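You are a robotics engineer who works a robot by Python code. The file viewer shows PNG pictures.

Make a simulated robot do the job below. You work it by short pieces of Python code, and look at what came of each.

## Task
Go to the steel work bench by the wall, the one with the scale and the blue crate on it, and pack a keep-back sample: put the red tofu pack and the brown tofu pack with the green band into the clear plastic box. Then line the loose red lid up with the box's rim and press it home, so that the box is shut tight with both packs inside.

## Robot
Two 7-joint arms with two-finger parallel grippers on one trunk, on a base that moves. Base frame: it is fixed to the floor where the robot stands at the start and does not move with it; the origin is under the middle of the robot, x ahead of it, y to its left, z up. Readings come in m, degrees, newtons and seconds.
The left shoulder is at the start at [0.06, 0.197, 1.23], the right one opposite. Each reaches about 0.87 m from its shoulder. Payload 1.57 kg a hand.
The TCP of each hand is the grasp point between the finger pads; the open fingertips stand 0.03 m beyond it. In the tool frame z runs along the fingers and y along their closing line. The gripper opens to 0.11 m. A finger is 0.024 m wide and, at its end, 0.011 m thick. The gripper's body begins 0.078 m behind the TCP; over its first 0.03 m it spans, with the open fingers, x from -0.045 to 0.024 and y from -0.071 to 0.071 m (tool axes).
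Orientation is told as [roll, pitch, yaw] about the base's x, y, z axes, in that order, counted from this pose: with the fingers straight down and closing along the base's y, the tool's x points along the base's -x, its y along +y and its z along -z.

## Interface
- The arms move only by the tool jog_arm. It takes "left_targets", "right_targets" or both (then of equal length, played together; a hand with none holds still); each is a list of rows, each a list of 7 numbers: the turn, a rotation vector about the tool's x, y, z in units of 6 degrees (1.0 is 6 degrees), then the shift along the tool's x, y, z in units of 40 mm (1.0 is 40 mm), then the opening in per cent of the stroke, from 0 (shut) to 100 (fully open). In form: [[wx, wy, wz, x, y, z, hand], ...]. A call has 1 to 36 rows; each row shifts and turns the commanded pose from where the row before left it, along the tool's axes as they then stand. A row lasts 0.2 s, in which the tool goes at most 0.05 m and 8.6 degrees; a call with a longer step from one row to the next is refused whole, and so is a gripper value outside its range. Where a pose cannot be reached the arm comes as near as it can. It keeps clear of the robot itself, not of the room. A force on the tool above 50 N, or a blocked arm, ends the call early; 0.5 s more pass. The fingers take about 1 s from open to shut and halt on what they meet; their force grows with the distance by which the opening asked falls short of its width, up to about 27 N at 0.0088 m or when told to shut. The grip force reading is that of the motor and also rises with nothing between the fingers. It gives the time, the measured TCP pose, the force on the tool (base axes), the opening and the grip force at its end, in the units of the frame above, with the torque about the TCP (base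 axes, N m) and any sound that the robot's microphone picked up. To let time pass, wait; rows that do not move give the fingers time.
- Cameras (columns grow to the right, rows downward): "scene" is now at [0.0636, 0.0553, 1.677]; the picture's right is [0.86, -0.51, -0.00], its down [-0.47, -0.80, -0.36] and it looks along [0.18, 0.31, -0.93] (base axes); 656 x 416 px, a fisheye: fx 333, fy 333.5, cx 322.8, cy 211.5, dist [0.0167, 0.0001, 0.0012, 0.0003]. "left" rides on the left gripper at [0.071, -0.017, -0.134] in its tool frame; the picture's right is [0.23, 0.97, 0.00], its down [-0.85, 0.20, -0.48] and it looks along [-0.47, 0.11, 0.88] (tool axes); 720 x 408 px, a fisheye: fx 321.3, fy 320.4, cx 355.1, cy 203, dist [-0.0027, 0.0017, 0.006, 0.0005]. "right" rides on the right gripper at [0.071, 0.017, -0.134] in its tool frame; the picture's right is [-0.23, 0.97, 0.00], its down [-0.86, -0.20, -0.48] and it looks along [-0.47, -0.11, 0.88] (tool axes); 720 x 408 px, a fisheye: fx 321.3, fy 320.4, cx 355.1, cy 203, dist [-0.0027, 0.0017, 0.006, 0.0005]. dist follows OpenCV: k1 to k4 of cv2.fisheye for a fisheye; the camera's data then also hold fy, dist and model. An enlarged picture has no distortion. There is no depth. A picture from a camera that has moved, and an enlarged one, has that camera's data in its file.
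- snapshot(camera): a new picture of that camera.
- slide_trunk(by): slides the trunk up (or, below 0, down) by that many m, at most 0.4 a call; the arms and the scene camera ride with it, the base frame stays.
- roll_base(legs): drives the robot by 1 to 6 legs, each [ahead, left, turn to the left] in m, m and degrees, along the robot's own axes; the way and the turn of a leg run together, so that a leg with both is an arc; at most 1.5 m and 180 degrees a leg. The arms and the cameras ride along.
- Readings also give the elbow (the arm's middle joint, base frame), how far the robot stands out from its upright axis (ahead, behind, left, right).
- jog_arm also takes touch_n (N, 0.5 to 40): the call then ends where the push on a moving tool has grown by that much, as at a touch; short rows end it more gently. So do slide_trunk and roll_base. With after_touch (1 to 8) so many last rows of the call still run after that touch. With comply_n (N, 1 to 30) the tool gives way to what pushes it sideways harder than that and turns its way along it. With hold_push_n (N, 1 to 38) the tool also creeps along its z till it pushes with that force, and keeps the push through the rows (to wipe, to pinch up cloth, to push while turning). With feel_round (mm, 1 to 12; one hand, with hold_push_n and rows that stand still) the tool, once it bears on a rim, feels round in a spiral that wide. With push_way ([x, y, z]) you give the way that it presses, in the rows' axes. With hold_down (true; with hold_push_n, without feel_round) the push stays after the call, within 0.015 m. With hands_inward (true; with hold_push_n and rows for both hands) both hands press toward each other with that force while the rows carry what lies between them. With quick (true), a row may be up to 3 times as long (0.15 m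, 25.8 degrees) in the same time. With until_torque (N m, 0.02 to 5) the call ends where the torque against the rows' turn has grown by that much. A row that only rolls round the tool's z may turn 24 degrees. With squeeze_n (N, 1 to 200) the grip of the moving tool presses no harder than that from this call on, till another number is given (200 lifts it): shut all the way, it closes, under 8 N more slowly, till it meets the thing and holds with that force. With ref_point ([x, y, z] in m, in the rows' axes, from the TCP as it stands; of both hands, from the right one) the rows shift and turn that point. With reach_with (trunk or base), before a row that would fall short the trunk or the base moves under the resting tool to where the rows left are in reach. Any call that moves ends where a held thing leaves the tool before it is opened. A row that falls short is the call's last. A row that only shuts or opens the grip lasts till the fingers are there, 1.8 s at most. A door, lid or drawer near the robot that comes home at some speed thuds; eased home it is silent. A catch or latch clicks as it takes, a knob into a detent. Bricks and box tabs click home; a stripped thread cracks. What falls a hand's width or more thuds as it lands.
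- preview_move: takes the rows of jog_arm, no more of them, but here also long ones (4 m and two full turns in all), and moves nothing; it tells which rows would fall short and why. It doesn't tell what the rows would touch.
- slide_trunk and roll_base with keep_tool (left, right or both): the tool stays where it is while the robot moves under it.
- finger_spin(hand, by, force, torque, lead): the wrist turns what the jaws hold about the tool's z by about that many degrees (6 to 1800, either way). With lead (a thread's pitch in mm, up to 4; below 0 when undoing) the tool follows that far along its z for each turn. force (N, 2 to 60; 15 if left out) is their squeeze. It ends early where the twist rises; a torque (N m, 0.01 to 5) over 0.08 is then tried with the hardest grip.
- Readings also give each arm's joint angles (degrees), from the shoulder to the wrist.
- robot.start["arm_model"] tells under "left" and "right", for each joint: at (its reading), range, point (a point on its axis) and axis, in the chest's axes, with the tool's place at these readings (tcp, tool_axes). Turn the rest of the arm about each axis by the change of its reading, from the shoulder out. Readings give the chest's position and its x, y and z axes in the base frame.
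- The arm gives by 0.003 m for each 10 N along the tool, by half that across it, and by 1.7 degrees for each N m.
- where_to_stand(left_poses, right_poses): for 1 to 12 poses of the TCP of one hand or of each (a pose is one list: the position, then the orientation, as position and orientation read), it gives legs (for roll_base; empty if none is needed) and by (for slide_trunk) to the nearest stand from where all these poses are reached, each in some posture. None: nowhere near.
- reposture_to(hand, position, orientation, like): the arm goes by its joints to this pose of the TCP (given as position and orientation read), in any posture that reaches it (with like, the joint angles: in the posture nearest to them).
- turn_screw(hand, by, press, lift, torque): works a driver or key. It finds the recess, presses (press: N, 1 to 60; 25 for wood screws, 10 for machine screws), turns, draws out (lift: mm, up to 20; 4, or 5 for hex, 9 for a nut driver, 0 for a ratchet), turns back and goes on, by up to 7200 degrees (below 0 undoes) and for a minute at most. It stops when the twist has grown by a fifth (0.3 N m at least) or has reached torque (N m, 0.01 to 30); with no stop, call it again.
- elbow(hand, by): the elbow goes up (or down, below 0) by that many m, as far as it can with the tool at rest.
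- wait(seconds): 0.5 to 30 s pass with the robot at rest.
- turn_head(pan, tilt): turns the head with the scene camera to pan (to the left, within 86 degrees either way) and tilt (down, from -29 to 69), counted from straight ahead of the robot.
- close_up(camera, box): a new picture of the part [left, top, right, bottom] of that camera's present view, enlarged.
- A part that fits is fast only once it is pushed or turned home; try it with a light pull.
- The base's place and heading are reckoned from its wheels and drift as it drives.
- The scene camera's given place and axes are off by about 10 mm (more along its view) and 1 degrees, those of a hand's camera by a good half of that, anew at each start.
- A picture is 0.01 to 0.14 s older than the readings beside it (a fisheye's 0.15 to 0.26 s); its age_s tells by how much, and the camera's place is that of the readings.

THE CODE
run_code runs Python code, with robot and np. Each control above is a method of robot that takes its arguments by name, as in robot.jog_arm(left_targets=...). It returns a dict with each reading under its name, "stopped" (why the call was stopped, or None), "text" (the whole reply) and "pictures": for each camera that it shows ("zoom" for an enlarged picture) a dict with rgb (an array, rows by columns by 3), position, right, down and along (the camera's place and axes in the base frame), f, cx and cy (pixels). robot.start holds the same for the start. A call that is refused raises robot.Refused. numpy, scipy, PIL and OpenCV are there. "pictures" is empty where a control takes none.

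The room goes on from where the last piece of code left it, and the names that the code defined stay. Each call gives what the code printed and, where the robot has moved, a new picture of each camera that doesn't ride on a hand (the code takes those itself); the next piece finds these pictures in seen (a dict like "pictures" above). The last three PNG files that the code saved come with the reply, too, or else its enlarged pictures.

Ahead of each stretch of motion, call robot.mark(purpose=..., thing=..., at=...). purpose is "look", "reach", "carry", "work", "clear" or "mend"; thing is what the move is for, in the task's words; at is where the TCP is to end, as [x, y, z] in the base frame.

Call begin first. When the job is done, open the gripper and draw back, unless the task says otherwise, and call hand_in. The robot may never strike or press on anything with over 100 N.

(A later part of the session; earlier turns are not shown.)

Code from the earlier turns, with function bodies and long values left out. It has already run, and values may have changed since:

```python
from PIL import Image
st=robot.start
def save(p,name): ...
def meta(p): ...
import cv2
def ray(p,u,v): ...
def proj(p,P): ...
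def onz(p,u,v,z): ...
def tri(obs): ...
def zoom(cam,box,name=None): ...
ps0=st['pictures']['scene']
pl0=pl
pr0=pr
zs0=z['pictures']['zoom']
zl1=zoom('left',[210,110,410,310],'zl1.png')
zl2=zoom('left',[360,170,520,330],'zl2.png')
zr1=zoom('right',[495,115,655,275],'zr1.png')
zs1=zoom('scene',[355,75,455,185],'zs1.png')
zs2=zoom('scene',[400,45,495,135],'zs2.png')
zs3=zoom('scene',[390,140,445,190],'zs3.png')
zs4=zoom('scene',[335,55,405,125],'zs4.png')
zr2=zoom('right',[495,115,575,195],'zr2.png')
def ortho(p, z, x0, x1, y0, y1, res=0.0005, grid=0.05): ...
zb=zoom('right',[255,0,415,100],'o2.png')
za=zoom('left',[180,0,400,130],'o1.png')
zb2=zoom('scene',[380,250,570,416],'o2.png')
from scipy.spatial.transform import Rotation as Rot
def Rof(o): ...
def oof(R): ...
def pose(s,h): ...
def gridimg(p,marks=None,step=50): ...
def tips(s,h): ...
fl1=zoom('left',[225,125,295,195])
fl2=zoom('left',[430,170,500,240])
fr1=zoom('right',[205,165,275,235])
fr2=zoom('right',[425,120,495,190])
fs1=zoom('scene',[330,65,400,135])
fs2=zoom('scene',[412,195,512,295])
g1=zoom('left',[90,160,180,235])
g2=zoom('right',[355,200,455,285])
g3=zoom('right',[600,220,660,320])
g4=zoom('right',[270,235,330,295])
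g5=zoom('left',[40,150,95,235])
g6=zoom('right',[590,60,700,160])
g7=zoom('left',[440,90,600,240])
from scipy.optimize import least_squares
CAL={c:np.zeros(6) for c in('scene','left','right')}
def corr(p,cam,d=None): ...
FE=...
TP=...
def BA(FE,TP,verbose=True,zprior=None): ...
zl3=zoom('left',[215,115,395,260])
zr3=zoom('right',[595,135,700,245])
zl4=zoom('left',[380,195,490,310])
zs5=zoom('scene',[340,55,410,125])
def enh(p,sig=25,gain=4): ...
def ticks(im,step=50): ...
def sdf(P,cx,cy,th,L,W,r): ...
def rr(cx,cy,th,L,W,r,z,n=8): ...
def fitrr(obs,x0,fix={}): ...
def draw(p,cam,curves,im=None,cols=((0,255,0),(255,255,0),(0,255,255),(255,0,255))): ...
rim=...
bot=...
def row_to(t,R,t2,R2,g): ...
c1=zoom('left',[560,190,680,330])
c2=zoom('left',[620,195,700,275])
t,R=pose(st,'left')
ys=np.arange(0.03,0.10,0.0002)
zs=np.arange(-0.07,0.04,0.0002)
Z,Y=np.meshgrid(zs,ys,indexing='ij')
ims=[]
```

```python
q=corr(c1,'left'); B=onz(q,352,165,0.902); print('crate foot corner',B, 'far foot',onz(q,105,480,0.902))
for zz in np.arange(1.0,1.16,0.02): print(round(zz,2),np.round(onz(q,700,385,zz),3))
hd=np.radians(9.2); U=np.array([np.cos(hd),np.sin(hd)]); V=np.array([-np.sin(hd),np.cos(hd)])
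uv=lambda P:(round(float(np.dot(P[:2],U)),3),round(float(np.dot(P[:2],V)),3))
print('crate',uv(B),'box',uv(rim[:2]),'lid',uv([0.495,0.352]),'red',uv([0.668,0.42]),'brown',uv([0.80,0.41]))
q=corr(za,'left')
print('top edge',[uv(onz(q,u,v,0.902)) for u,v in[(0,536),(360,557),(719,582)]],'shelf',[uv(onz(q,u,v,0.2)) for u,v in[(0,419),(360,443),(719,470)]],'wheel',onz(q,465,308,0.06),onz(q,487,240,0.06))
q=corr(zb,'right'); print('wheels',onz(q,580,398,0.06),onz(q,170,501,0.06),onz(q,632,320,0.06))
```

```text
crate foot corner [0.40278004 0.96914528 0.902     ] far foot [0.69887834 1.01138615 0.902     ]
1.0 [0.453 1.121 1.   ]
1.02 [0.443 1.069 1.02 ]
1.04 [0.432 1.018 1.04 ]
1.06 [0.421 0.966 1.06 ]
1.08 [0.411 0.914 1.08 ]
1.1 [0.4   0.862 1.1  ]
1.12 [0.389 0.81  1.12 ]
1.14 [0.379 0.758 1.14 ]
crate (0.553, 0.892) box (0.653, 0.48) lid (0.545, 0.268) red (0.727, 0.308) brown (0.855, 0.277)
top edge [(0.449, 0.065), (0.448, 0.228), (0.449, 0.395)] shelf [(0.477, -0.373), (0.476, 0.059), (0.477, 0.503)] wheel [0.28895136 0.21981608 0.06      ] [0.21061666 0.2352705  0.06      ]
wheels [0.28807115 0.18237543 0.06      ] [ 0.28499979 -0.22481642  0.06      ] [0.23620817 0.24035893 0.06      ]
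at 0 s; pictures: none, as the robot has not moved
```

```python
goal=0.153*U+0.45*V
d=goal-np.array([-0.0008,0.0047])
tcp=goal+0.309*U+0.046*V
robot.mark(purpose='reach',thing='steel work bench',at=[float(tcp[0]),float(tcp[1]),1.21])
s=robot.roll_base(legs=[[0,0,9.0],[float(d@U),float(d@V),0]])
print(s['text'])
robot.mark(purpose='look',thing='tofu packs, clear plastic box and red lid',at=[float(x) for x in s['right_position']])
s1=robot.turn_head(pan=-10,tilt=58)
print(s1['text'])
pl1=robot.snapshot(camera='left')['pictures']['left']; pr1=robot.snapshot(camera='right')['pictures']['right']
save(pl1,'o1.png'); save(pr1,'o2.png')
```

```text
time_s: 4.1
left_position: [0.38, 0.9242, 1.1534]
left_orientation: [-0.2, 0.1, 9.5]
left_ft_force: [0.6, -0.7, 0.9]
left_ft_torque: [-0.01, -0.02, 0.0]
left_grip_width: 0.1099
left_grasp_force: 0.0
left_joint angles: [28.6, 10.3, -5.0, 111.2, 1.1, 58.6, -34.0]
left_elbow: [0.1755, 0.7291, 1.5314]
right_position: [0.3732, 0.5677, 1.2108]
right_orientation: [-0.2, 0.2, 9.5]
right_ft_force: [0.3, 0.2, 0.2]
right_ft_torque: [-0.02, 0.02, -0.03]
right_grip_width: 0.1102
right_grasp_force: 0.0
right_joint angles: [-32.2, 2.6, 13.2, 109.6, -0.7, 67.9, 45.7]
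right_elbow: [0.1997, 0.3199, 1.538]
trunk travel left (down, up): [-0.725, 0.265]
robot x, y, heading: [0.0798, 0.4682, 9.7]
stands out: [0.428, 0.32, 0.474, 0.306]
chest position: [0.0789, 0.4689, 1.2279]
chest axes: [[0.9863, 0.165, -0.0014], [-0.165, 0.9863, -0.002], [0.001, 0.0022, 1.0]]
head pan, tilt: [59.5, 68.6]
time_s: 5.9
left_position: [0.3801, 0.9232, 1.1535]
left_orientation: [-0.1, 0.1, 9.5]
left_ft_force: [0.5, 0.1, 0.0]
left_ft_torque: [0.02, 0.03, 0.02]
left_grip_width: 0.1099
left_grasp_force: 0.1
left_joint angles: [28.5, 10.3, -4.9, 111.2, 1.1, 58.6, -34.0]
left_elbow: [0.1754, 0.7297, 1.5272]
right_position: [0.3742, 0.5671, 1.2102]
right_orientation: [-0.1, 0.2, 9.5]
right_ft_force: [0.3, -0.4, 0.1]
right_ft_torque: [0.02, 0.02, 0.02]
right_grip_width: 0.1102
right_grasp_force: 0.0
right_joint angles: [-32.2, 2.6, 13.2, 109.7, -0.7, 67.9, 45.6]
right_elbow: [0.2008, 0.3201, 1.5358]
trunk travel left (down, up): [-0.725, 0.265]
robot x, y, heading: [0.0798, 0.4678, 9.7]
stands out: [0.428, 0.32, 0.473, 0.306]
chest position: [0.0789, 0.467, 1.2292]
chest axes: [[0.9863, 0.165, -0.0014], [-0.165, 0.9863, -0.0013], [0.0011, 0.0015, 1.0]]
head pan, tilt: [-9.9, 57.9]
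at 6 s; pictures: scene, o1.png, o2.png
```

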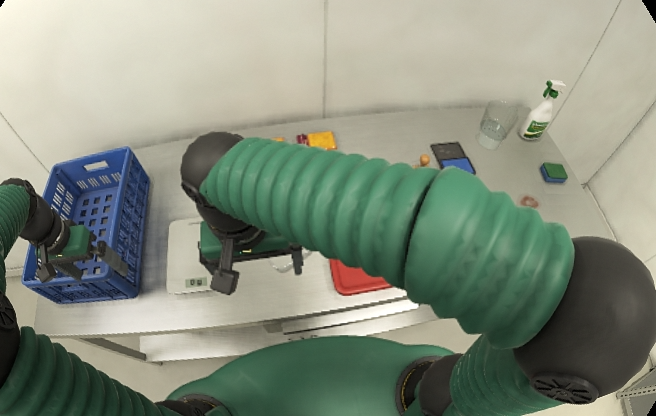

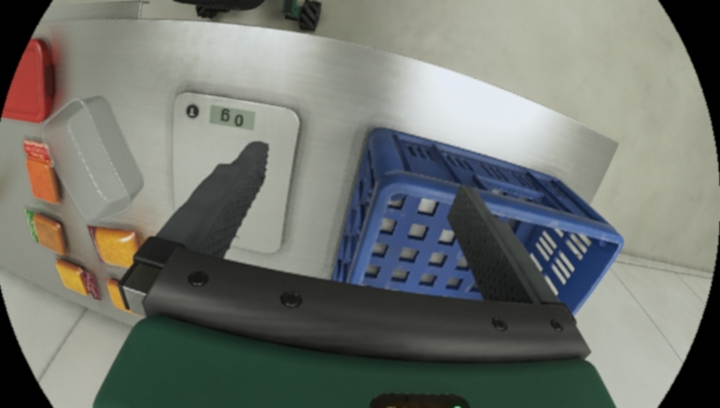

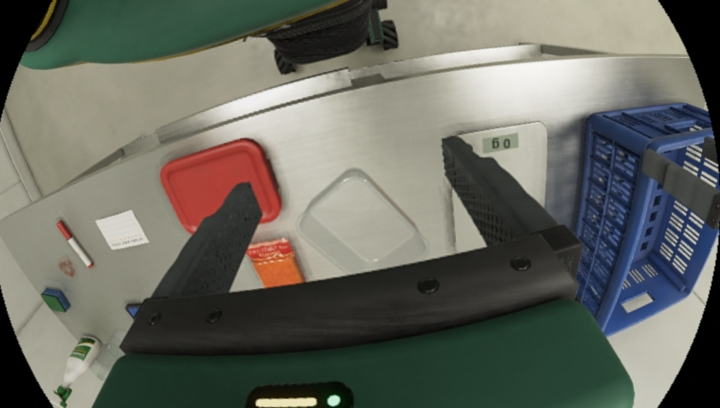

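```python
h1=zoom('right',[285,155,440,285]); h2=zoom('right',[155,125,315,295]); h3=zoom('left',[35,85,155,235]); h4=zoom('left',[15,130,85,265])
h5=zoom('right',[85,200,160,260]); h6=zoom('right',[470,115,555,185]); h7=zoom('left',[170,85,305,145])
Image.fromarray(np.hstack([ticks(enh(h1)),ticks(h2['rgb'])])).save('o1.png')
Image.fromarray(np.hstack([ticks(enh(h3)),ticks(h4['rgb'])])).save('o2.png')
Image.fromarray(np.hstack([ticks(h5['rgb']),ticks(h6['rgb']),ticks(h7['rgb'])])).save('o3.png')
for q in(h1,h2,h3,h4): print(q['f'])
```

```text
1428.7
1142.2
776.2
1009.7
at 6 s; pictures: o1.png, o2.png
```

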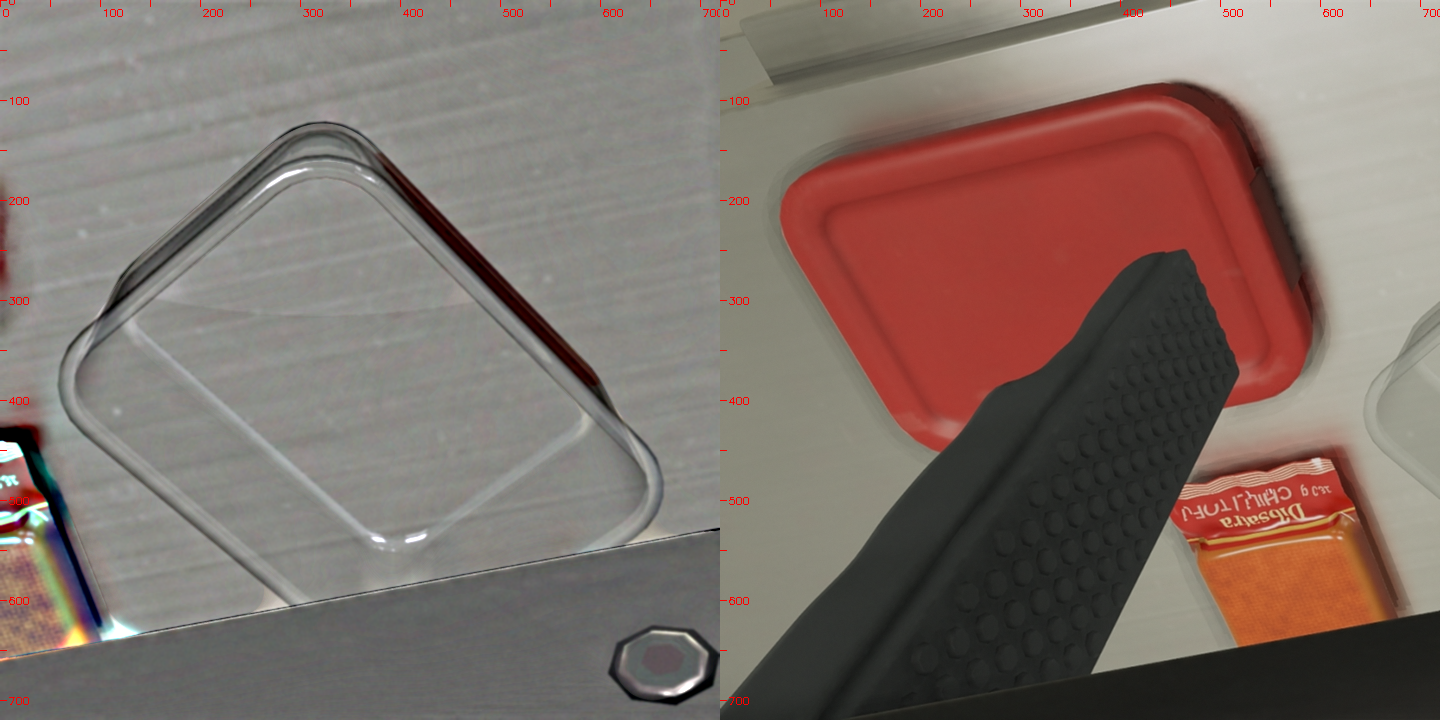

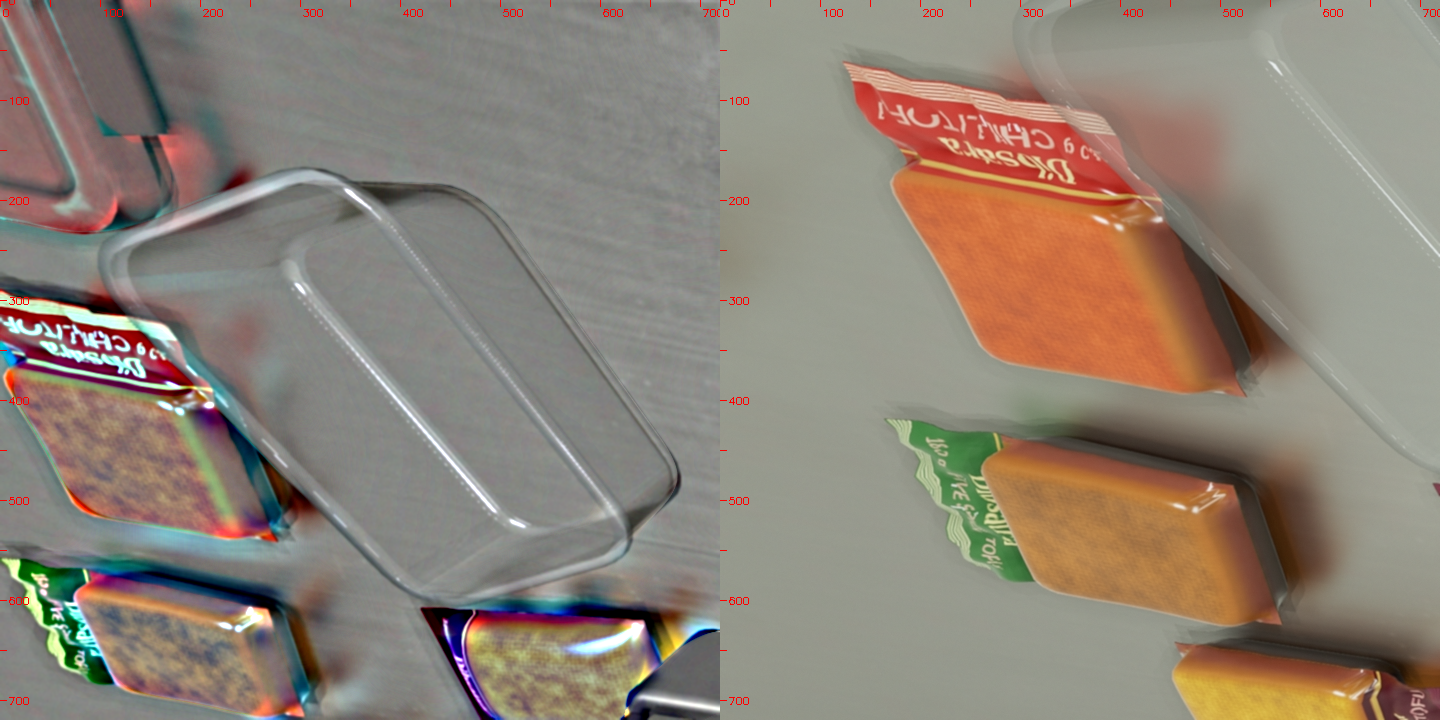

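```python
k1=zoom('right',[245,135,300,215]); k2=zoom('left',[20,40,70,125]); 
def bright(p,g=0.55): return (255*(np.asarray(p['rgb'])/255.)**g).astype(np.uint8)
Image.fromarray(np.hstack([ticks(bright(k1)),ticks(bright(k2))])).save('o1.png')
Image.fromarray(np.hstack([ticks(h5['rgb']),ticks(h6['rgb'])])).save('o2.png')
Image.fromarray(ticks(h7['rgb'])).save('o3.png')
```

```text
at 6 s; pictures: o1.png, o2.png, o3.png
```

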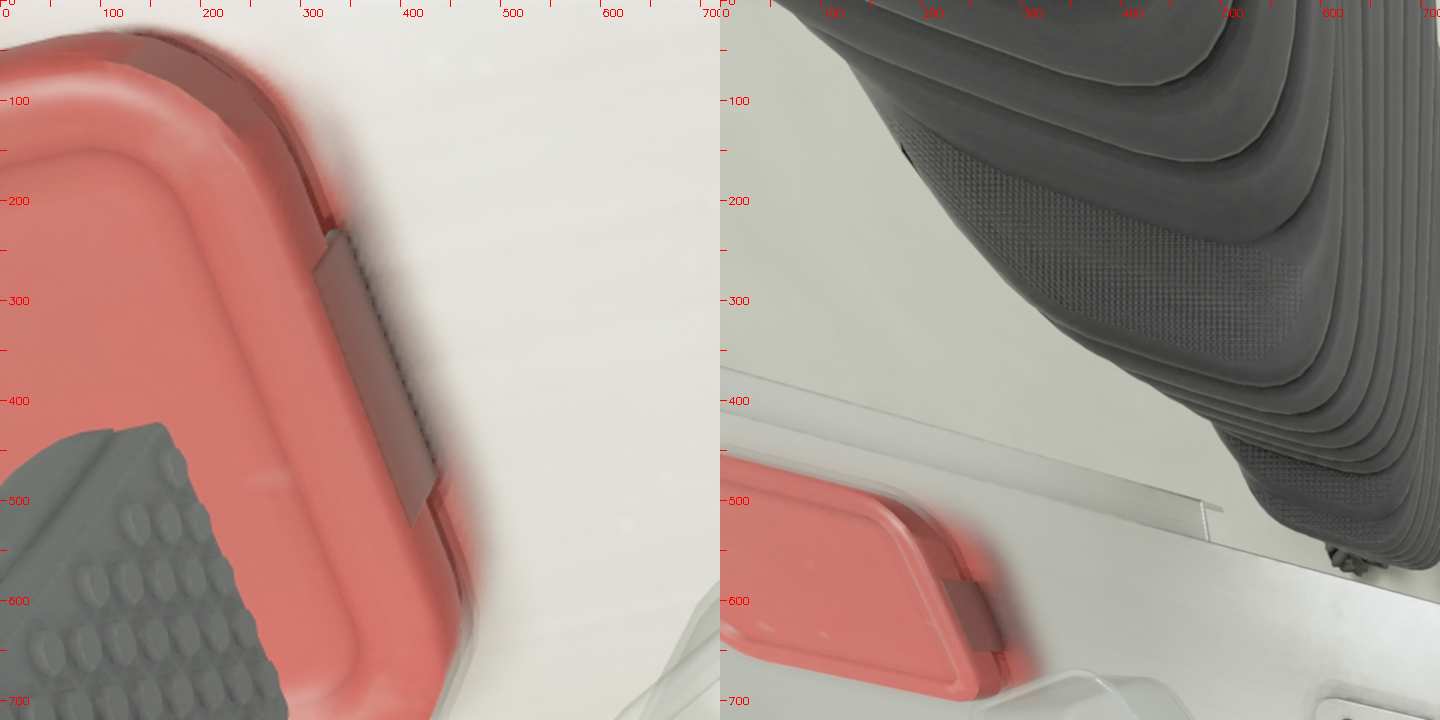

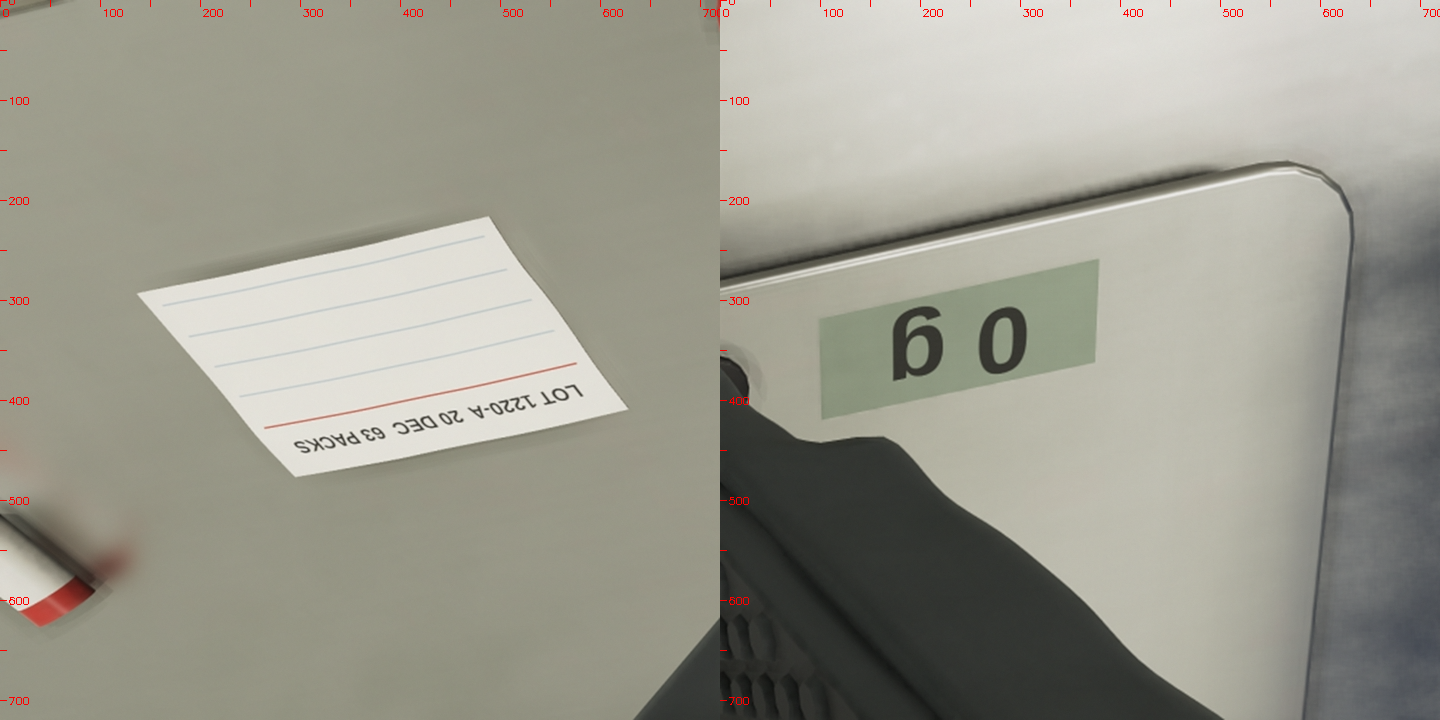

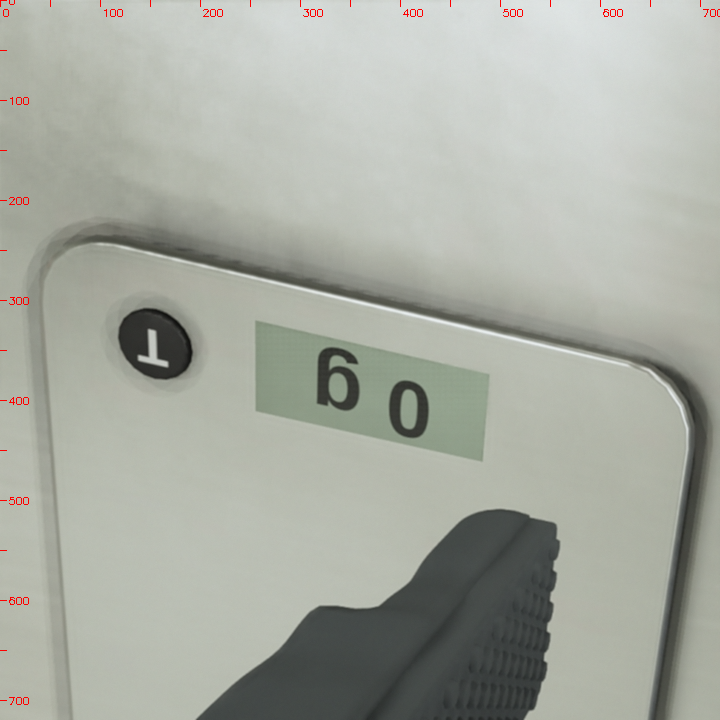

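```python
OLD={id(x) for x in(zs0,zs1,zs2,zs3,zs4,zs5,zl1,zl2,zl3,zl4,zr1,zr2,zr3,za,zb,zb2,fl1,fl2,fr1,fr2,fs1,fs2,g1,g2,g3,g4,g5,g6,g7,c1,c2,ps0,pl0,pr0)}
DR=np.zeros(4)  # old-stand frame -> present frame: dx,dy,dyaw,dz
PIV=np.array([0.0,0.0,0.0])
def corr(p,cam,d=None,dr=None):
    d=CAL[cam] if d is None else d; dr=DR if dr is None else dr
    Rc=np.stack([p['right'],p['down'],p['along']],1)
    U_,_,Vt=np.linalg.svd(Rc); Rc=U_@Vt
    R2=Rc@Rot.from_rotvec(d[:3]).as_matrix(); pos=np.array(p['position'])+Rc@d[3:]
    if id(p) in OLD:
        Rz=Rot.from_euler('z',dr[2]).as_matrix(); R2=Rz@R2; pos=Rz@pos+[dr[0],dr[1],dr[3]]
    q=dict(p); q['position']=pos; q['right'],q['down'],q['along']=R2.T
    return q
def BA(FE,TP,verbose=True,show=None):
    global DR
    names=[n for n in FE if len(FE[n])>1]; cams=['scene','left','right']
    X0=[tri([(corr(p,c),u,v) for c,p,u,v in FE[n]])[0] for n in names]
    # per-viewpoint pose noise
    key=lambda c,p:(c,)+tuple(np.round(p['position'],4))
    views=sorted({key(c,p) for n in names for c,p,u,v in FE[n]}); vi={k:i for i,k in enumerate(views)}; nv=len(views)
    x0=np.concatenate([CAL[c] for c in cams]+[np.zeros(3),DR,np.zeros(6*nv)]+X0); o=25+6*nv
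    def res(x,detail=False):
        D={c:x[6*i:6*i+6] for i,c in enumerate(cams)}; g=x[18:21]; dr=x[21:25]; E=x[25:o].reshape(-1,6); X=x[o:].reshape(-1,3); r=[]; det=[]
        for c in cams:
            s=1 if c=='scene' else 0.6
            r+=list(D[c][:3]/np.radians(0.8*s))+list(D[c][3:]/(0.008*s))
        r+=list(g/0.001); r+=list(dr/[0.02,0.02,0.03,0.0005]); r+=list((E/([np.radians(0.08)]*3+[0.0005]*3)).ravel())
        cache={}
        def e(c,p,u,v,P,own=False,old=True):
            k=(id(p),own,old)
            if k not in cache:
                dd=D[c] if own or key(c,p) not in vi else D[c]+E[vi[key(c,p)]]
                cache[k]=corr(p,c,dd,dr if old else np.zeros(4))
            q=cache[k]; dist=np.linalg.norm(P-q['position'])
            return (proj(q,P)[0]-[u,v])/np.hypot(1.7,p['f']*(0.0003 if old else 0.0005)/dist)
        for n,P in zip(names,X):
            for c,p,u,v in FE[n]:
                ee=e(c,p,u,v,P); r+=list(ee); det.append((n,c,np.round(ee,1)))
        for c,p,u,v,s,h,sx,sy in TP:
            t,R=pose(s,h); P=t+R@np.array([sx*(0.0115+g[0]),sy*(s[h+'_grip_width']/2+0.0005+g[1]),0.03+g[2]])
            ee=e(c,p,u,v,P,own=(c==h),old=False); r+=list(ee); det.append(('tip'+h,c,np.round(ee,1)))
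        return det if detail else np.array(r)
    sol=least_squares(res,x0,loss='soft_l1',f_scale=1.5,x_scale=0.01,max_nfev=25)
    x=sol.x; sd=np.sqrt(np.diag(np.linalg.inv(sol.jac.T@sol.jac)))
    for i,c in enumerate(cams):
        CAL[c]=x[6*i:6*i+6].copy()
        if verbose: print(c,np.round(np.degrees(CAL[c][:3]),2),np.round(CAL[c][3:]*1000,1),'sd',np.round(np.degrees(sd[6*i:6*i+3]),2),np.round(sd[6*i+3:6*i+6]*1000,1))
    DR=x[21:25].copy(); XX=dict(zip(names,x[o:].reshape(-1,3)))
    if verbose:
        print('g',np.round(x[18:21]*1000,1),'drift',np.round(DR,4),'cost',round(sol.cost,1))
        for i,n in enumerate(names):
            if show is None or n in show: print(n,np.round(XX[n],4),np.round(sd[o+3*i:o+3+3*i]*1000,1))
        print([d for d in res(x,True) if np.abs(d[2]).max()>1.8])
    return XX
def add(n,*obs): FE.setdefault(n,[]).extend(obs)
add('chA',('right',h2,609,458)); add('chB',('left',h4,123,62)); add('sc4',('right',k1,268,477))
add('sc1',('left',k2,104,634)); add('sc2',('left',k2,45,627)); add('hd2',('left',k2,483,502))
add('pp1',('right',h5,137,294)); add('pp2',('right',h5,489,216)); add('pp3',('right',h5,264,428)); add('pp4',('right',h5,577,364))
add('ds1',('right',h6,379,259),('left',h7,489,374)); add('ds2',('right',h6,102,419),('left',h7,256,410))
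add('ds3',('right',h6,99,319),('left',h7,255,320),('left',g7,496,546)); add('ds4',('right',h6,375,362),('left',h7,482,461),('left',g7,601,599))
add('bwA',('left',h4,165,419),('scene',zs2,432,499)); add('bwB',('left',h4,515,485),('scene',zs2,276,359)); add('br2',('left',h3,421,607))
add('tb1',('left',k2,222,578),('right',k1,311,272)); add('tb2',('left',k2,251,651),('right',k1,412,527)); add('tb3',('left',k2,257,580),('right',k1,343,232)); add('tb4',('left',k2,284,650),('right',k1,437,476))
import time; t0=time.time(); XX=BA(FE,TP); print(time.time()-t0)
```

```text
scene [-0.55  0.46 -0.07] [ 1.4  3.8 -5.1] sd [0.18 0.26 0.17] [2.7 2.2 1.9]
left [-0.31  0.46  0.25] [-6.5 -4.5 -1.3] sd [0.29 0.15 0.13] [0.6 1.1 1.2]
right [0.2  0.21 0.02] [ 4.4  0.8 -0.5] sd [0.29 0.13 0.1 ] [0.5 1.  1.2]
g [0.2 0.1 0. ] drift [ 0.0042 -0.0085  0.0047  0.0001] cost 12.5
chA [0.5919 0.4453 0.9166] [2.1 1.4 2.4]
chB [0.6065 0.3631 0.9142] [2.1 1.6 2.3]
sc1 [0.5359 0.3439 0.922 ] [2.  1.6 2.1]
sc2 [0.5466 0.3051 0.9223] [2.1 1.7 2.3]
sc3 [0.4817 0.3548 0.9221] [1.9 1.7 2.1]
sc4 [0.4939 0.4224 0.9233] [1.8 1.3 2.1]
hd1 [0.3969 0.2081 0.8485] [2.3 1.9 2.6]
hd2 [0.3382 0.5629 0.8471] [1.9 1.4 2.2]
br1 [0.8052 0.5702 0.9154] [4.4 3.8 4.2]
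br2 [0.7217 0.54   0.9192] [2.2 1.5 2.4]
br3 [0.8356 0.6879 0.9158] [4.4 4.3 4.1]
br4 [0.94   0.584  0.9096] [5.6 4.1 4.8]
pp1 [0.5505 0.0069 0.9   ] [2.6 2.2 2.9]
pp2 [0.5298 0.1322 0.9003] [2.3 1.9 2.5]
pp3 [0.6042 0.0206 0.9008] [2.6 2.2 2.9]
pp4 [0.5852 0.1359 0.9007] [2.4 1.9 2.6]
ds1 [0.428  0.8115 0.9178] [1.4 0.9 1.7]
ds2 [0.461  0.7565 0.9181] [1.5 0.9 1.7]
sh1 [ 0.5716 -0.5216  0.2119] [10.  13.8 27.3]
ds3 [0.4378 0.7525 0.9174] [1.5 0.9 1.7]
ds4 [0.4514 0.8153 0.918 ] [1.5 0.9 1.8]
bwA [0.7747 0.3319 0.9168] [2.5 1.8 2.9]
bwB [0.7652 0.4526 0.9115] [2.5 1.7 2.8]
tb1 [0.4581 0.436  0.9194] [1.9 1.3 2.4]
tb2 [0.506  0.4449 0.9211] [2.  1.3 2.5]
tb3 [0.458  0.4368 0.9003] [2.  1.3 2.6]
tb4 [0.5061 0.4448 0.9   ] [2.1 1.4 2.6]
[]
11.827039003372192
at 6 s; pictures: none, as the robot has not moved
```

```python
rimobs=[('right',h1,[(320,156),(280,167),(200,234),(130,293),(75,341),(58,385),(72,424),(150,491),(230,560),(275,599),(370,172),(450,250),(550,352),(640,443),(662,485),(648,525)]),
('left',h3,[(305,167),(250,178),(180,207),(120,231),(99,262),(108,296),(200,393),(300,490),(390,583),(425,601),(520,585),(600,565),(631,535),(622,500),(550,410),(450,290),(365,195)]),
('right',zr3,[(104,415),(113,388),(135,367),(190,334),(240,304),(125,448),(160,490),(208,540),(235,549),(300,524),(370,484),(440,441)]),
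('left',zl4,[(49,372),(58,335),(100,294),(200,254),(300,217),(410,176),(70,425),(100,488),(135,556)])]
rim=fitrr(rimobs,rim)
bot=fitrr([('right',h1,[(322,122),(285,135),(200,205),(125,272),(360,135),(450,225),(590,370)]),('left',h3,[(400,183),(450,186),(495,215),(580,330),(660,440),(680,480)]),('right',zr3,[(45,368),(60,340),(130,290),(190,245),(225,233),(80,420),(130,478)]),('left',zl4,[(110,183),(200,147),(300,107),(400,68),(72,235)])],[*rim[:3],0.167,0.12,0.025,0.905])
Image.fromarray(np.hstack([draw(h1,'right',[rr(*rim),rr(*bot)],enh(h1)),draw(h3,'left',[rr(*rim),rr(*bot)],enh(h3))])).save('o1.png')
for i,zz in enumerate((0.924,0.928)):
    a=ortho(corr(zs2,'scene'),zz,0.58,0.86,0.32,0.48,0.0004,0.02); b=ortho(corr(h4,'left'),zz,0.58,0.86,0.32,0.48,0.0004,0.02); c=ortho(corr(h2,'right'),zz,0.58,0.86,0.32,0.48,0.0004,0.02)
    Image.fromarray(np.hstack([a,b,c])).save('o%d.png'%(i+2))
```

```text
c [0.5719 0.5726] th 38.96 LWr [0.184  0.1332 0.0275] z 0.9577 rms 1.62 max 5.2
c [0.5722 0.5729] th 38.79 LWr [0.1663 0.1137 0.0235] z 0.9026 rms 1.03 max 3.99
at 6 s; pictures: o1.png, o2.png, o3.png
```

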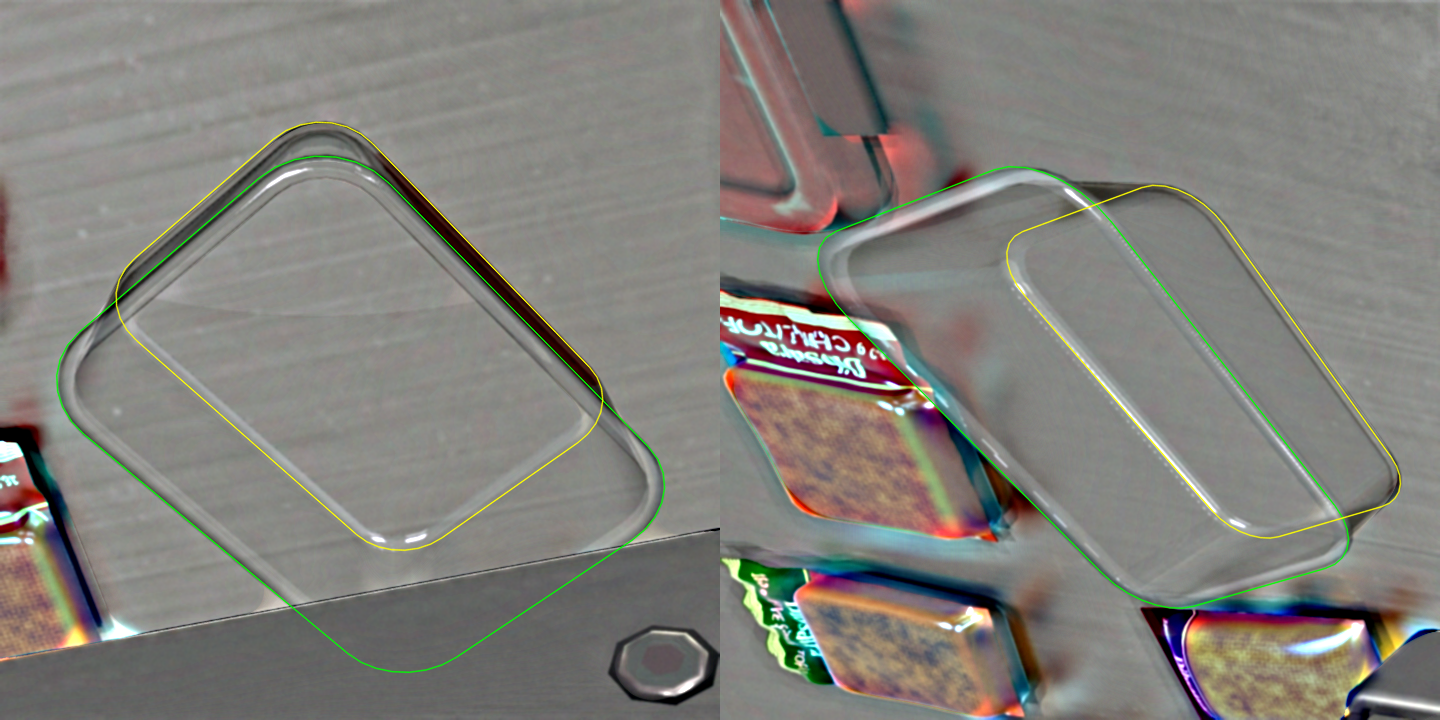

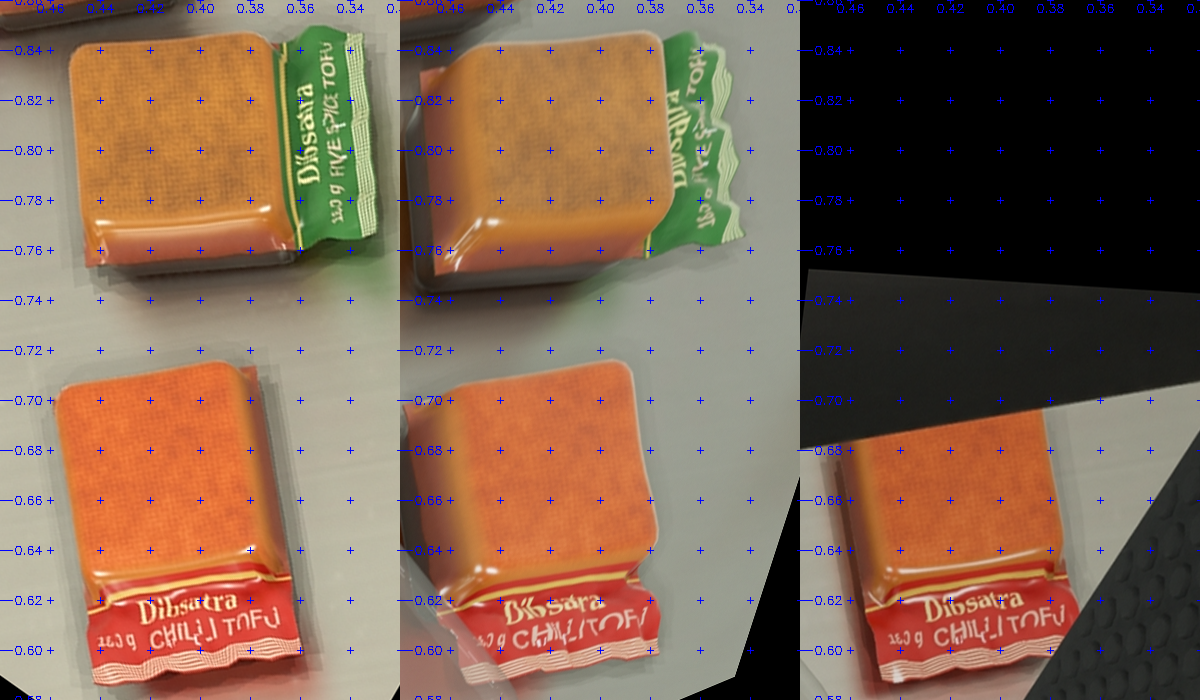

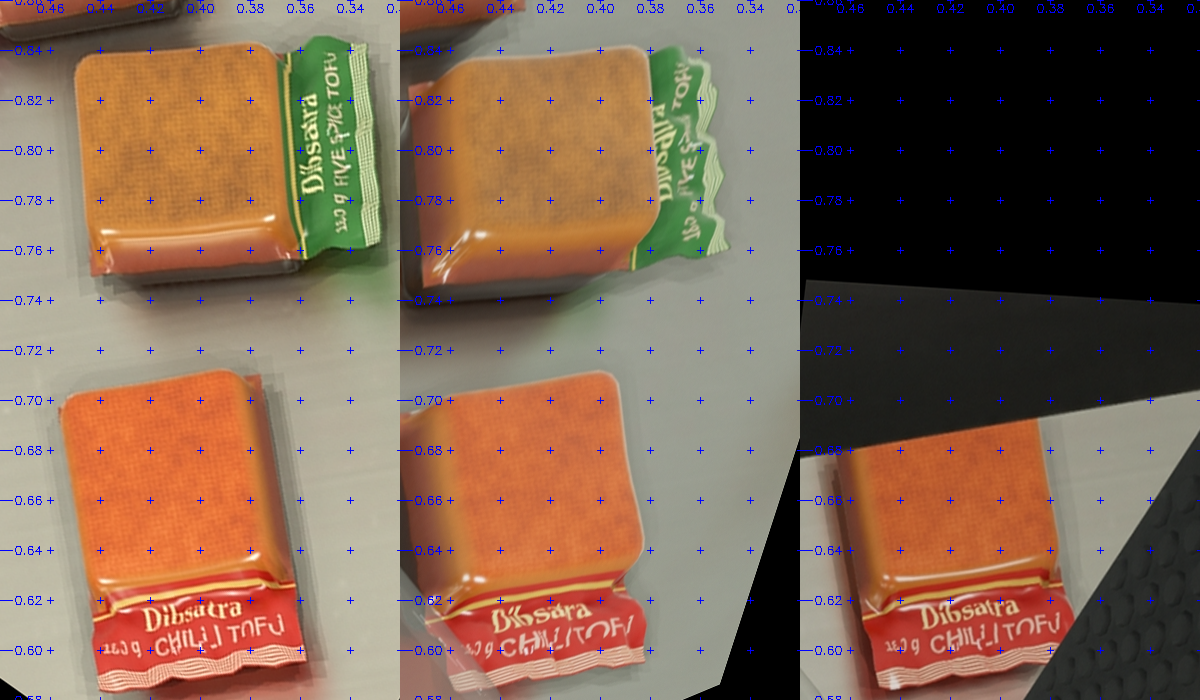

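```python
from scipy.spatial.transform import Slerp
from scipy.ndimage import gaussian_filter1d
def path(way,vmax=0.04,wmax=7.0,blend=0.02,n=None,ramp=3):
    """way: list of (pos,R,grip); returns sampled list of (pos,R,grip), corners rounded, eased ends"""
    P=np.array([w[0] for w in way],float); Rs=Rot.from_matrix([w[1] for w in way]); G=np.array([w[2] for w in way],float)
    ang=np.degrees((Rs[:-1].inv()*Rs[1:]).magnitude())
    seg=np.maximum(np.maximum(np.linalg.norm(np.diff(P,axis=0),axis=1),ang/wmax*vmax),1e-5)
    S=np.r_[0,np.cumsum(seg)]; ds=S[-1]/600; sd=np.linspace(0,S[-1],601)
    rv=(Rs*Rs[0].inv()).as_rotvec()
    Q=np.stack([np.interp(sd,S,c) for c in np.c_[P,rv,G].T],1)
    if blend>0 and len(way)>2:
        pad=np.vstack([2*Q[0]-Q[:0:-1],Q,2*Q[-1]-Q[-2::-1]])
        Q=gaussian_filter1d(pad,blend/ds,axis=0,truncate=2.5)[600:1201]
    if n is None: n=int(np.ceil(S[-1]/vmax+ramp))
    k=np.arange(n)+0.5; v=np.minimum(1,np.minimum(k/max(ramp,1e-6),(n-k)/max(ramp+0.5,1e-6))); u=np.cumsum(v)/v.sum()*S[-1]
    out=[]
    for x in u:
        q=np.array([np.interp(x,sd,c) for c in Q.T]); out.append((q[:3],(Rot.from_rotvec(q[3:6])*Rs[0]).as_matrix(),float(np.clip(q[6],0,100))))
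    return out
def rows_of(t,R,pts):
    rows=[]
    for p,R2,g in pts:
        rows.append(row_to(t,R,p,R2,g)); t,R=np.array(p),R2
    return rows
def brief(s,hs=('left','right')):
    print('t',s['time_s'],'stopped',s['stopped'])
    for h in hs: print(h,s[h+'_position'],s[h+'_orientation'],'F',s[h+'_ft_force'],'T',s[h+'_ft_torque'],'w',s[h+'_grip_width'],'gf',s[h+'_grasp_force'],'q',s[h+'_joint angles'])
    known=('time_s','left_','right_','trunk travel','robot x','stands out','chest','head pan')
    ex=[l for l in s['text'].split('\n') if not l.startswith(known)]
    if ex: print('>>',ex)
def Rtilt(yaw,tilt,dirdeg):
    # fingers lean 'tilt' degrees toward the heading dirdeg
    a=np.radians(dirdeg); ax=np.array([np.sin(a),-np.cos(a),0])
    return Rot.from_rotvec(ax*np.radians(tilt)).as_matrix()@Rof([0,0,yaw])
t,R=pose(s1,'right')
Rb=Rtilt(94,5.5,4); print('brown z axis',Rb[:,2])
cb=np.array([0.807-0.007,0.409-0.0005,0.9082]); tb=cb-0.03*Rb[:,2]
print(tb,robot.preview_move(right_targets=[row_to(t,R,tb+[0,0,0.06],Rb,100),row_to(tb+[0,0,0.06],Rb,tb,Rb,100)])['text'])
Rr=Rof([0,0,10]); tr=np.array([0.672,0.4155,0.939])
pts=path([(t,R,100),(tr+[0,0,0.085],Rr,100),(tr,Rr,100)],vmax=0.042)
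rows=rows_of(t,R,pts); print(len(rows),robot.preview_move(right_targets=rows)['text'])
robot.mark(purpose='reach',thing='red tofu pack',at=tr.tolist())
s2=robot.jog_arm(right_targets=rows); brief(s2,['right'])
pr2=robot.snapshot(camera='right')['pictures']['right']; save(pr2,'o1.png')
m1=zoom('right',[215,60,495,300]); save(m1,'o2.png')
```

```text
brown z axis [ 0.09561228  0.00668586 -0.9953962 ]
[0.79713163 0.40829942 0.93806189] every row is in reach
15 every row is in reach
t 9.9 stopped None
right [0.6712, 0.4142, 0.9414] [0.1, 0.0, 10.1] F [0.0, -0.3, -0.2] T [0.0, -0.01, 0.02] w 0.1102 gf 0.0 q [-4.3, 54.5, 1.4, 80.7, -1.4, 44.7, 5.5]
>> ["right joints allow a turn about the tool's z of: [170.0, -210.0]"]
at 10 s; pictures: scene, o1.png, o2.png
```

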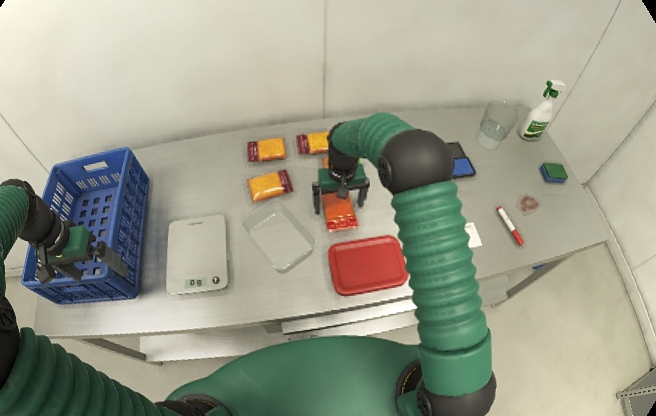

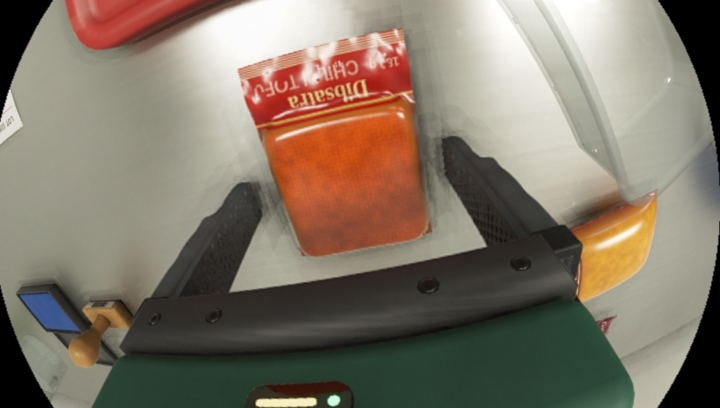

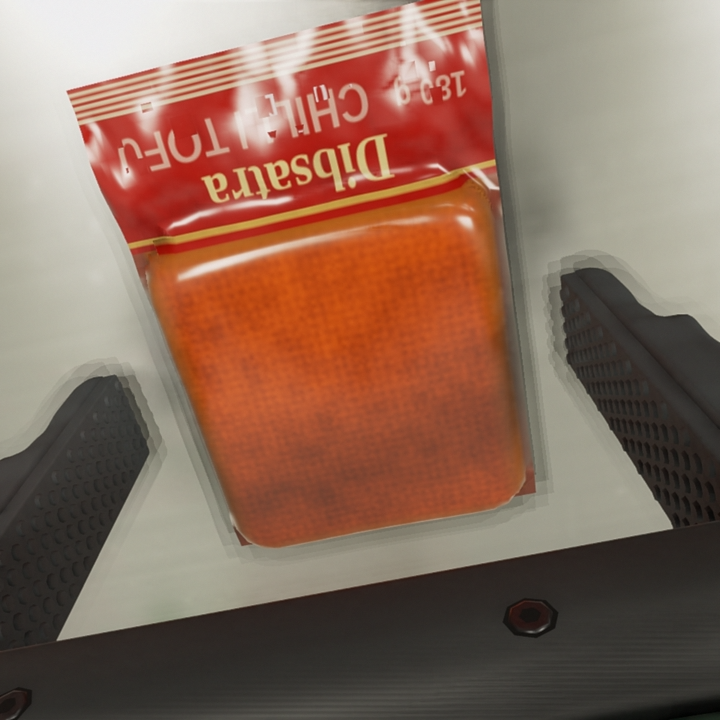

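```python
t,R=pose(s2,'right'); q=corr(m1,'right')
for nm,(u,v,zz) in dict(chB=(67,91,0.9142),finL=(535,493,0.9115),finR=(241,545,0.9115),yelL=(497,163,0.912),yelR=(129,246,0.912)).items():
    P=onz(q,u,v,zz); print(nm,np.round(P,4),'tool',np.round(R.T@(P-t),4))
n1=zoom('scene',[235,190,325,280]); n2=zoom('scene',[320,225,420,305]); m2=zoom('right',[370,10,440,80]); n3=zoom('scene',[160,205,240,300]); n4=zoom('scene',[300,170,380,240])
Image.fromarray(np.hstack([draw(n1,'scene',[rr(*rim),rr(*bot)],ticks(enh(n1))),ticks(n2['rgb'])])).save('o1.png')
Image.fromarray(np.hstack([ticks(n3['rgb']),ticks(n4['rgb'])])).save('o2.png')
Image.fromarray(ticks(m2['rgb'])).save('o3.png')
```

```text
chB [0.6066 0.3617 0.9142] tool [ 0.0728 -0.0404  0.0271]
finL [0.7137 0.4654 0.9115] tool [-0.0509  0.0429  0.03  ]
finR [0.7272 0.3816 0.9115] tool [-0.0494 -0.042   0.0298]
yelL [0.6257 0.4514 0.912 ] tool [0.0383 0.0445 0.0295]
yelR [0.6395 0.3672 0.912 ] tool [ 0.0394 -0.0408  0.0293]
at 10 s; pictures: o1.png, o2.png, o3.png
```

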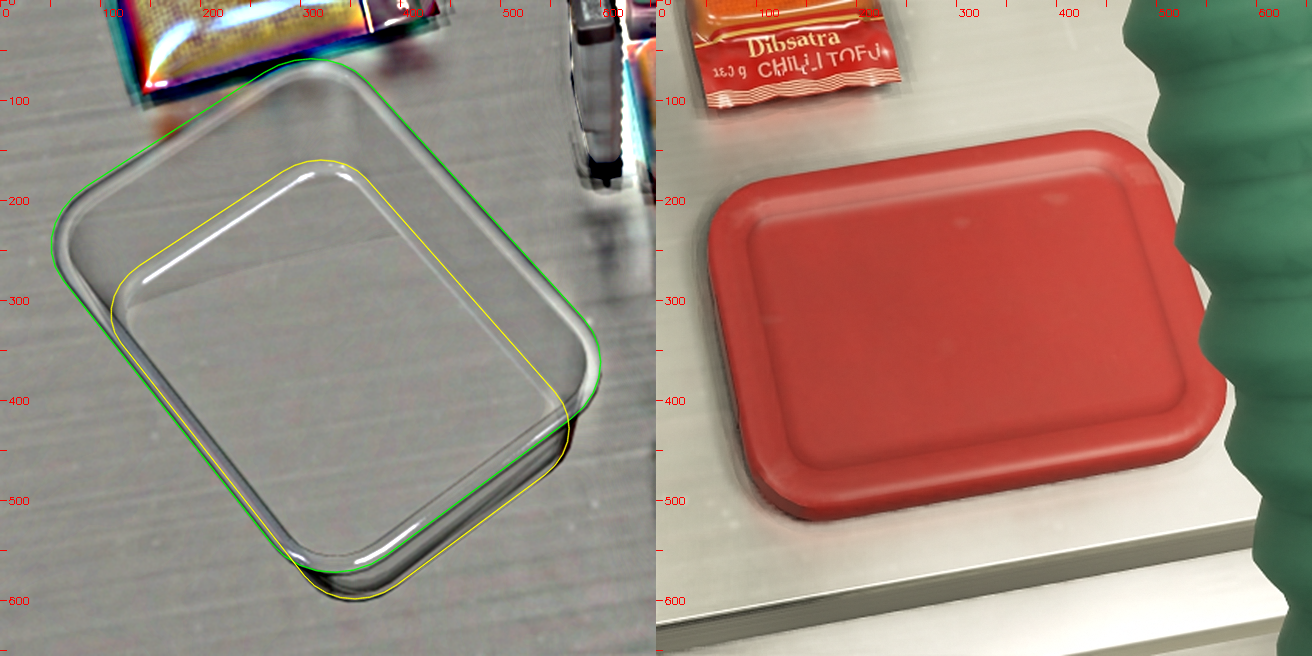

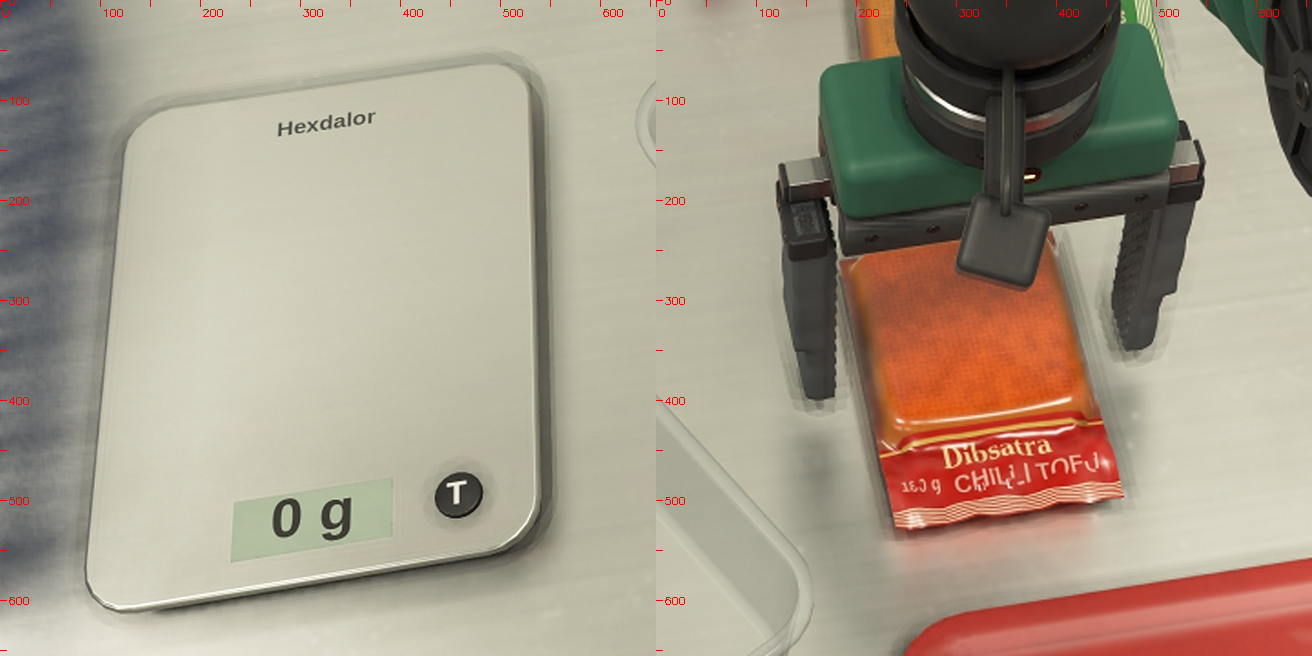

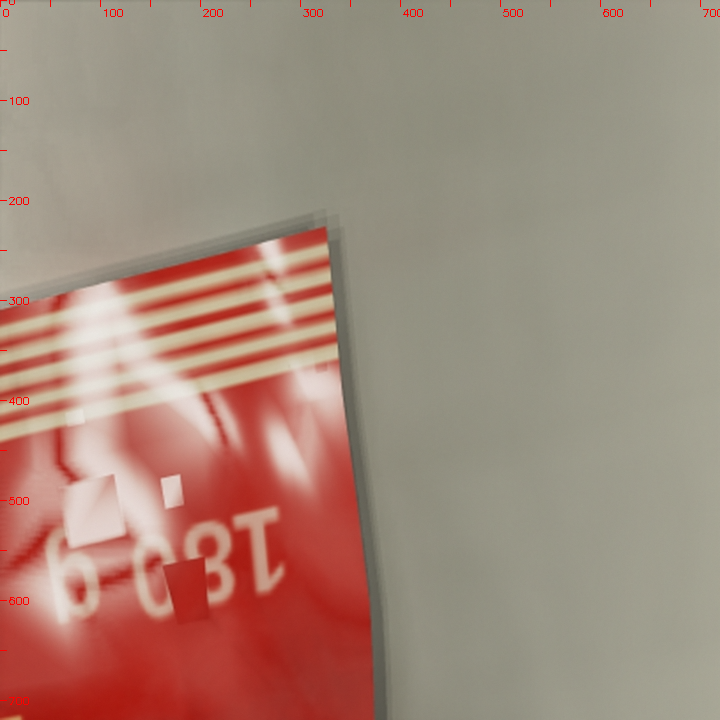

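```python
add('chA',('right',m2,326,226),('scene',n2,50,108)); add('chB',('right',m1,67,91),('scene',n2,246,80))
add('sc1',('scene',n2,306,223)); add('sc2',('scene',n2,399,199)); add('sc4',('scene',n2,115,319))
add('ds1',('scene',n3,231,562)); add('ds2',('scene',n3,392,478)); add('ds3',('scene',n3,392,537)); add('ds4',('scene',n3,234,502))
s3=robot.jog_arm(right_targets=[[0,0,0,0,0,0.05,85],[0,0,0,0,0,0,0]],squeeze_n=10); brief(s3,['right'])
if 0.068<s3['right_grip_width']<0.09 and not s3['stopped']:
    t,R=pose(s3,'right'); th=rim[2]; A=np.array([np.cos(th),np.sin(th),0]); Bv=np.array([-np.sin(th),np.cos(th),0])
    Rbox=Rof([0,0,np.degrees(th)]); tgt=np.array([rim[0],rim[1],0])+0.010*A
    zc=1.025
    pts=path([(t,R,0),(t+[0,0,zc-t[2]],R,0),(tgt+[0,0,zc],Rbox,0),(tgt+[0,0,1.005],Rbox,0)],vmax=0.035,blend=0.015)
    robot.mark(purpose='carry',thing='red tofu pack',at=(tgt+[0,0,0.941]).tolist())
    s4=robot.jog_arm(right_targets=rows_of(t,R,pts)); brief(s4,['right']); print('target',tgt)
    pr4=robot.snapshot(camera='right')['pictures']['right']
    Image.fromarray(draw(pr4,'right',[rr(*rim),rr(*bot)])).resize((1440,816)).save('o1.png')
```

```text
t 13.6 stopped None
right [0.6708, 0.4142, 0.9394] [0.0, -0.1, 10.0] F [0.3, -0.7, 1.1] T [-0.01, 0.0, -0.02] w 0.0721 gf 7.5 q [-4.6, 54.5, 1.2, 81.2, -1.5, 44.0, 5.8]
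>> ["right joints allow a turn about the tool's z of: [170.0, -210.0]"]
t 16.2 stopped stopped in row 11 (right hand): the held thing left the tool; the commanded pose is now the measured one
right [0.5905, 0.5624, 1.0218] [-0.1, -0.1, 36.0] F [0.3, 0.7, -1.0] T [0.0, -0.04, 0.01] w 0.063 gf 0.0 q [-19.0, 43.4, 7.7, 85.4, -7.0, 51.4, 2.5]
>> ["right joints allow a turn about the tool's z of: [60.0, -200.0]", 'stopped in row 11 (right hand): the held thing left the tool; the commanded pose is now the measured one']
target [0.57972324 0.57885702 0.        ]
at 16 s; pictures: scene, o1.png
```

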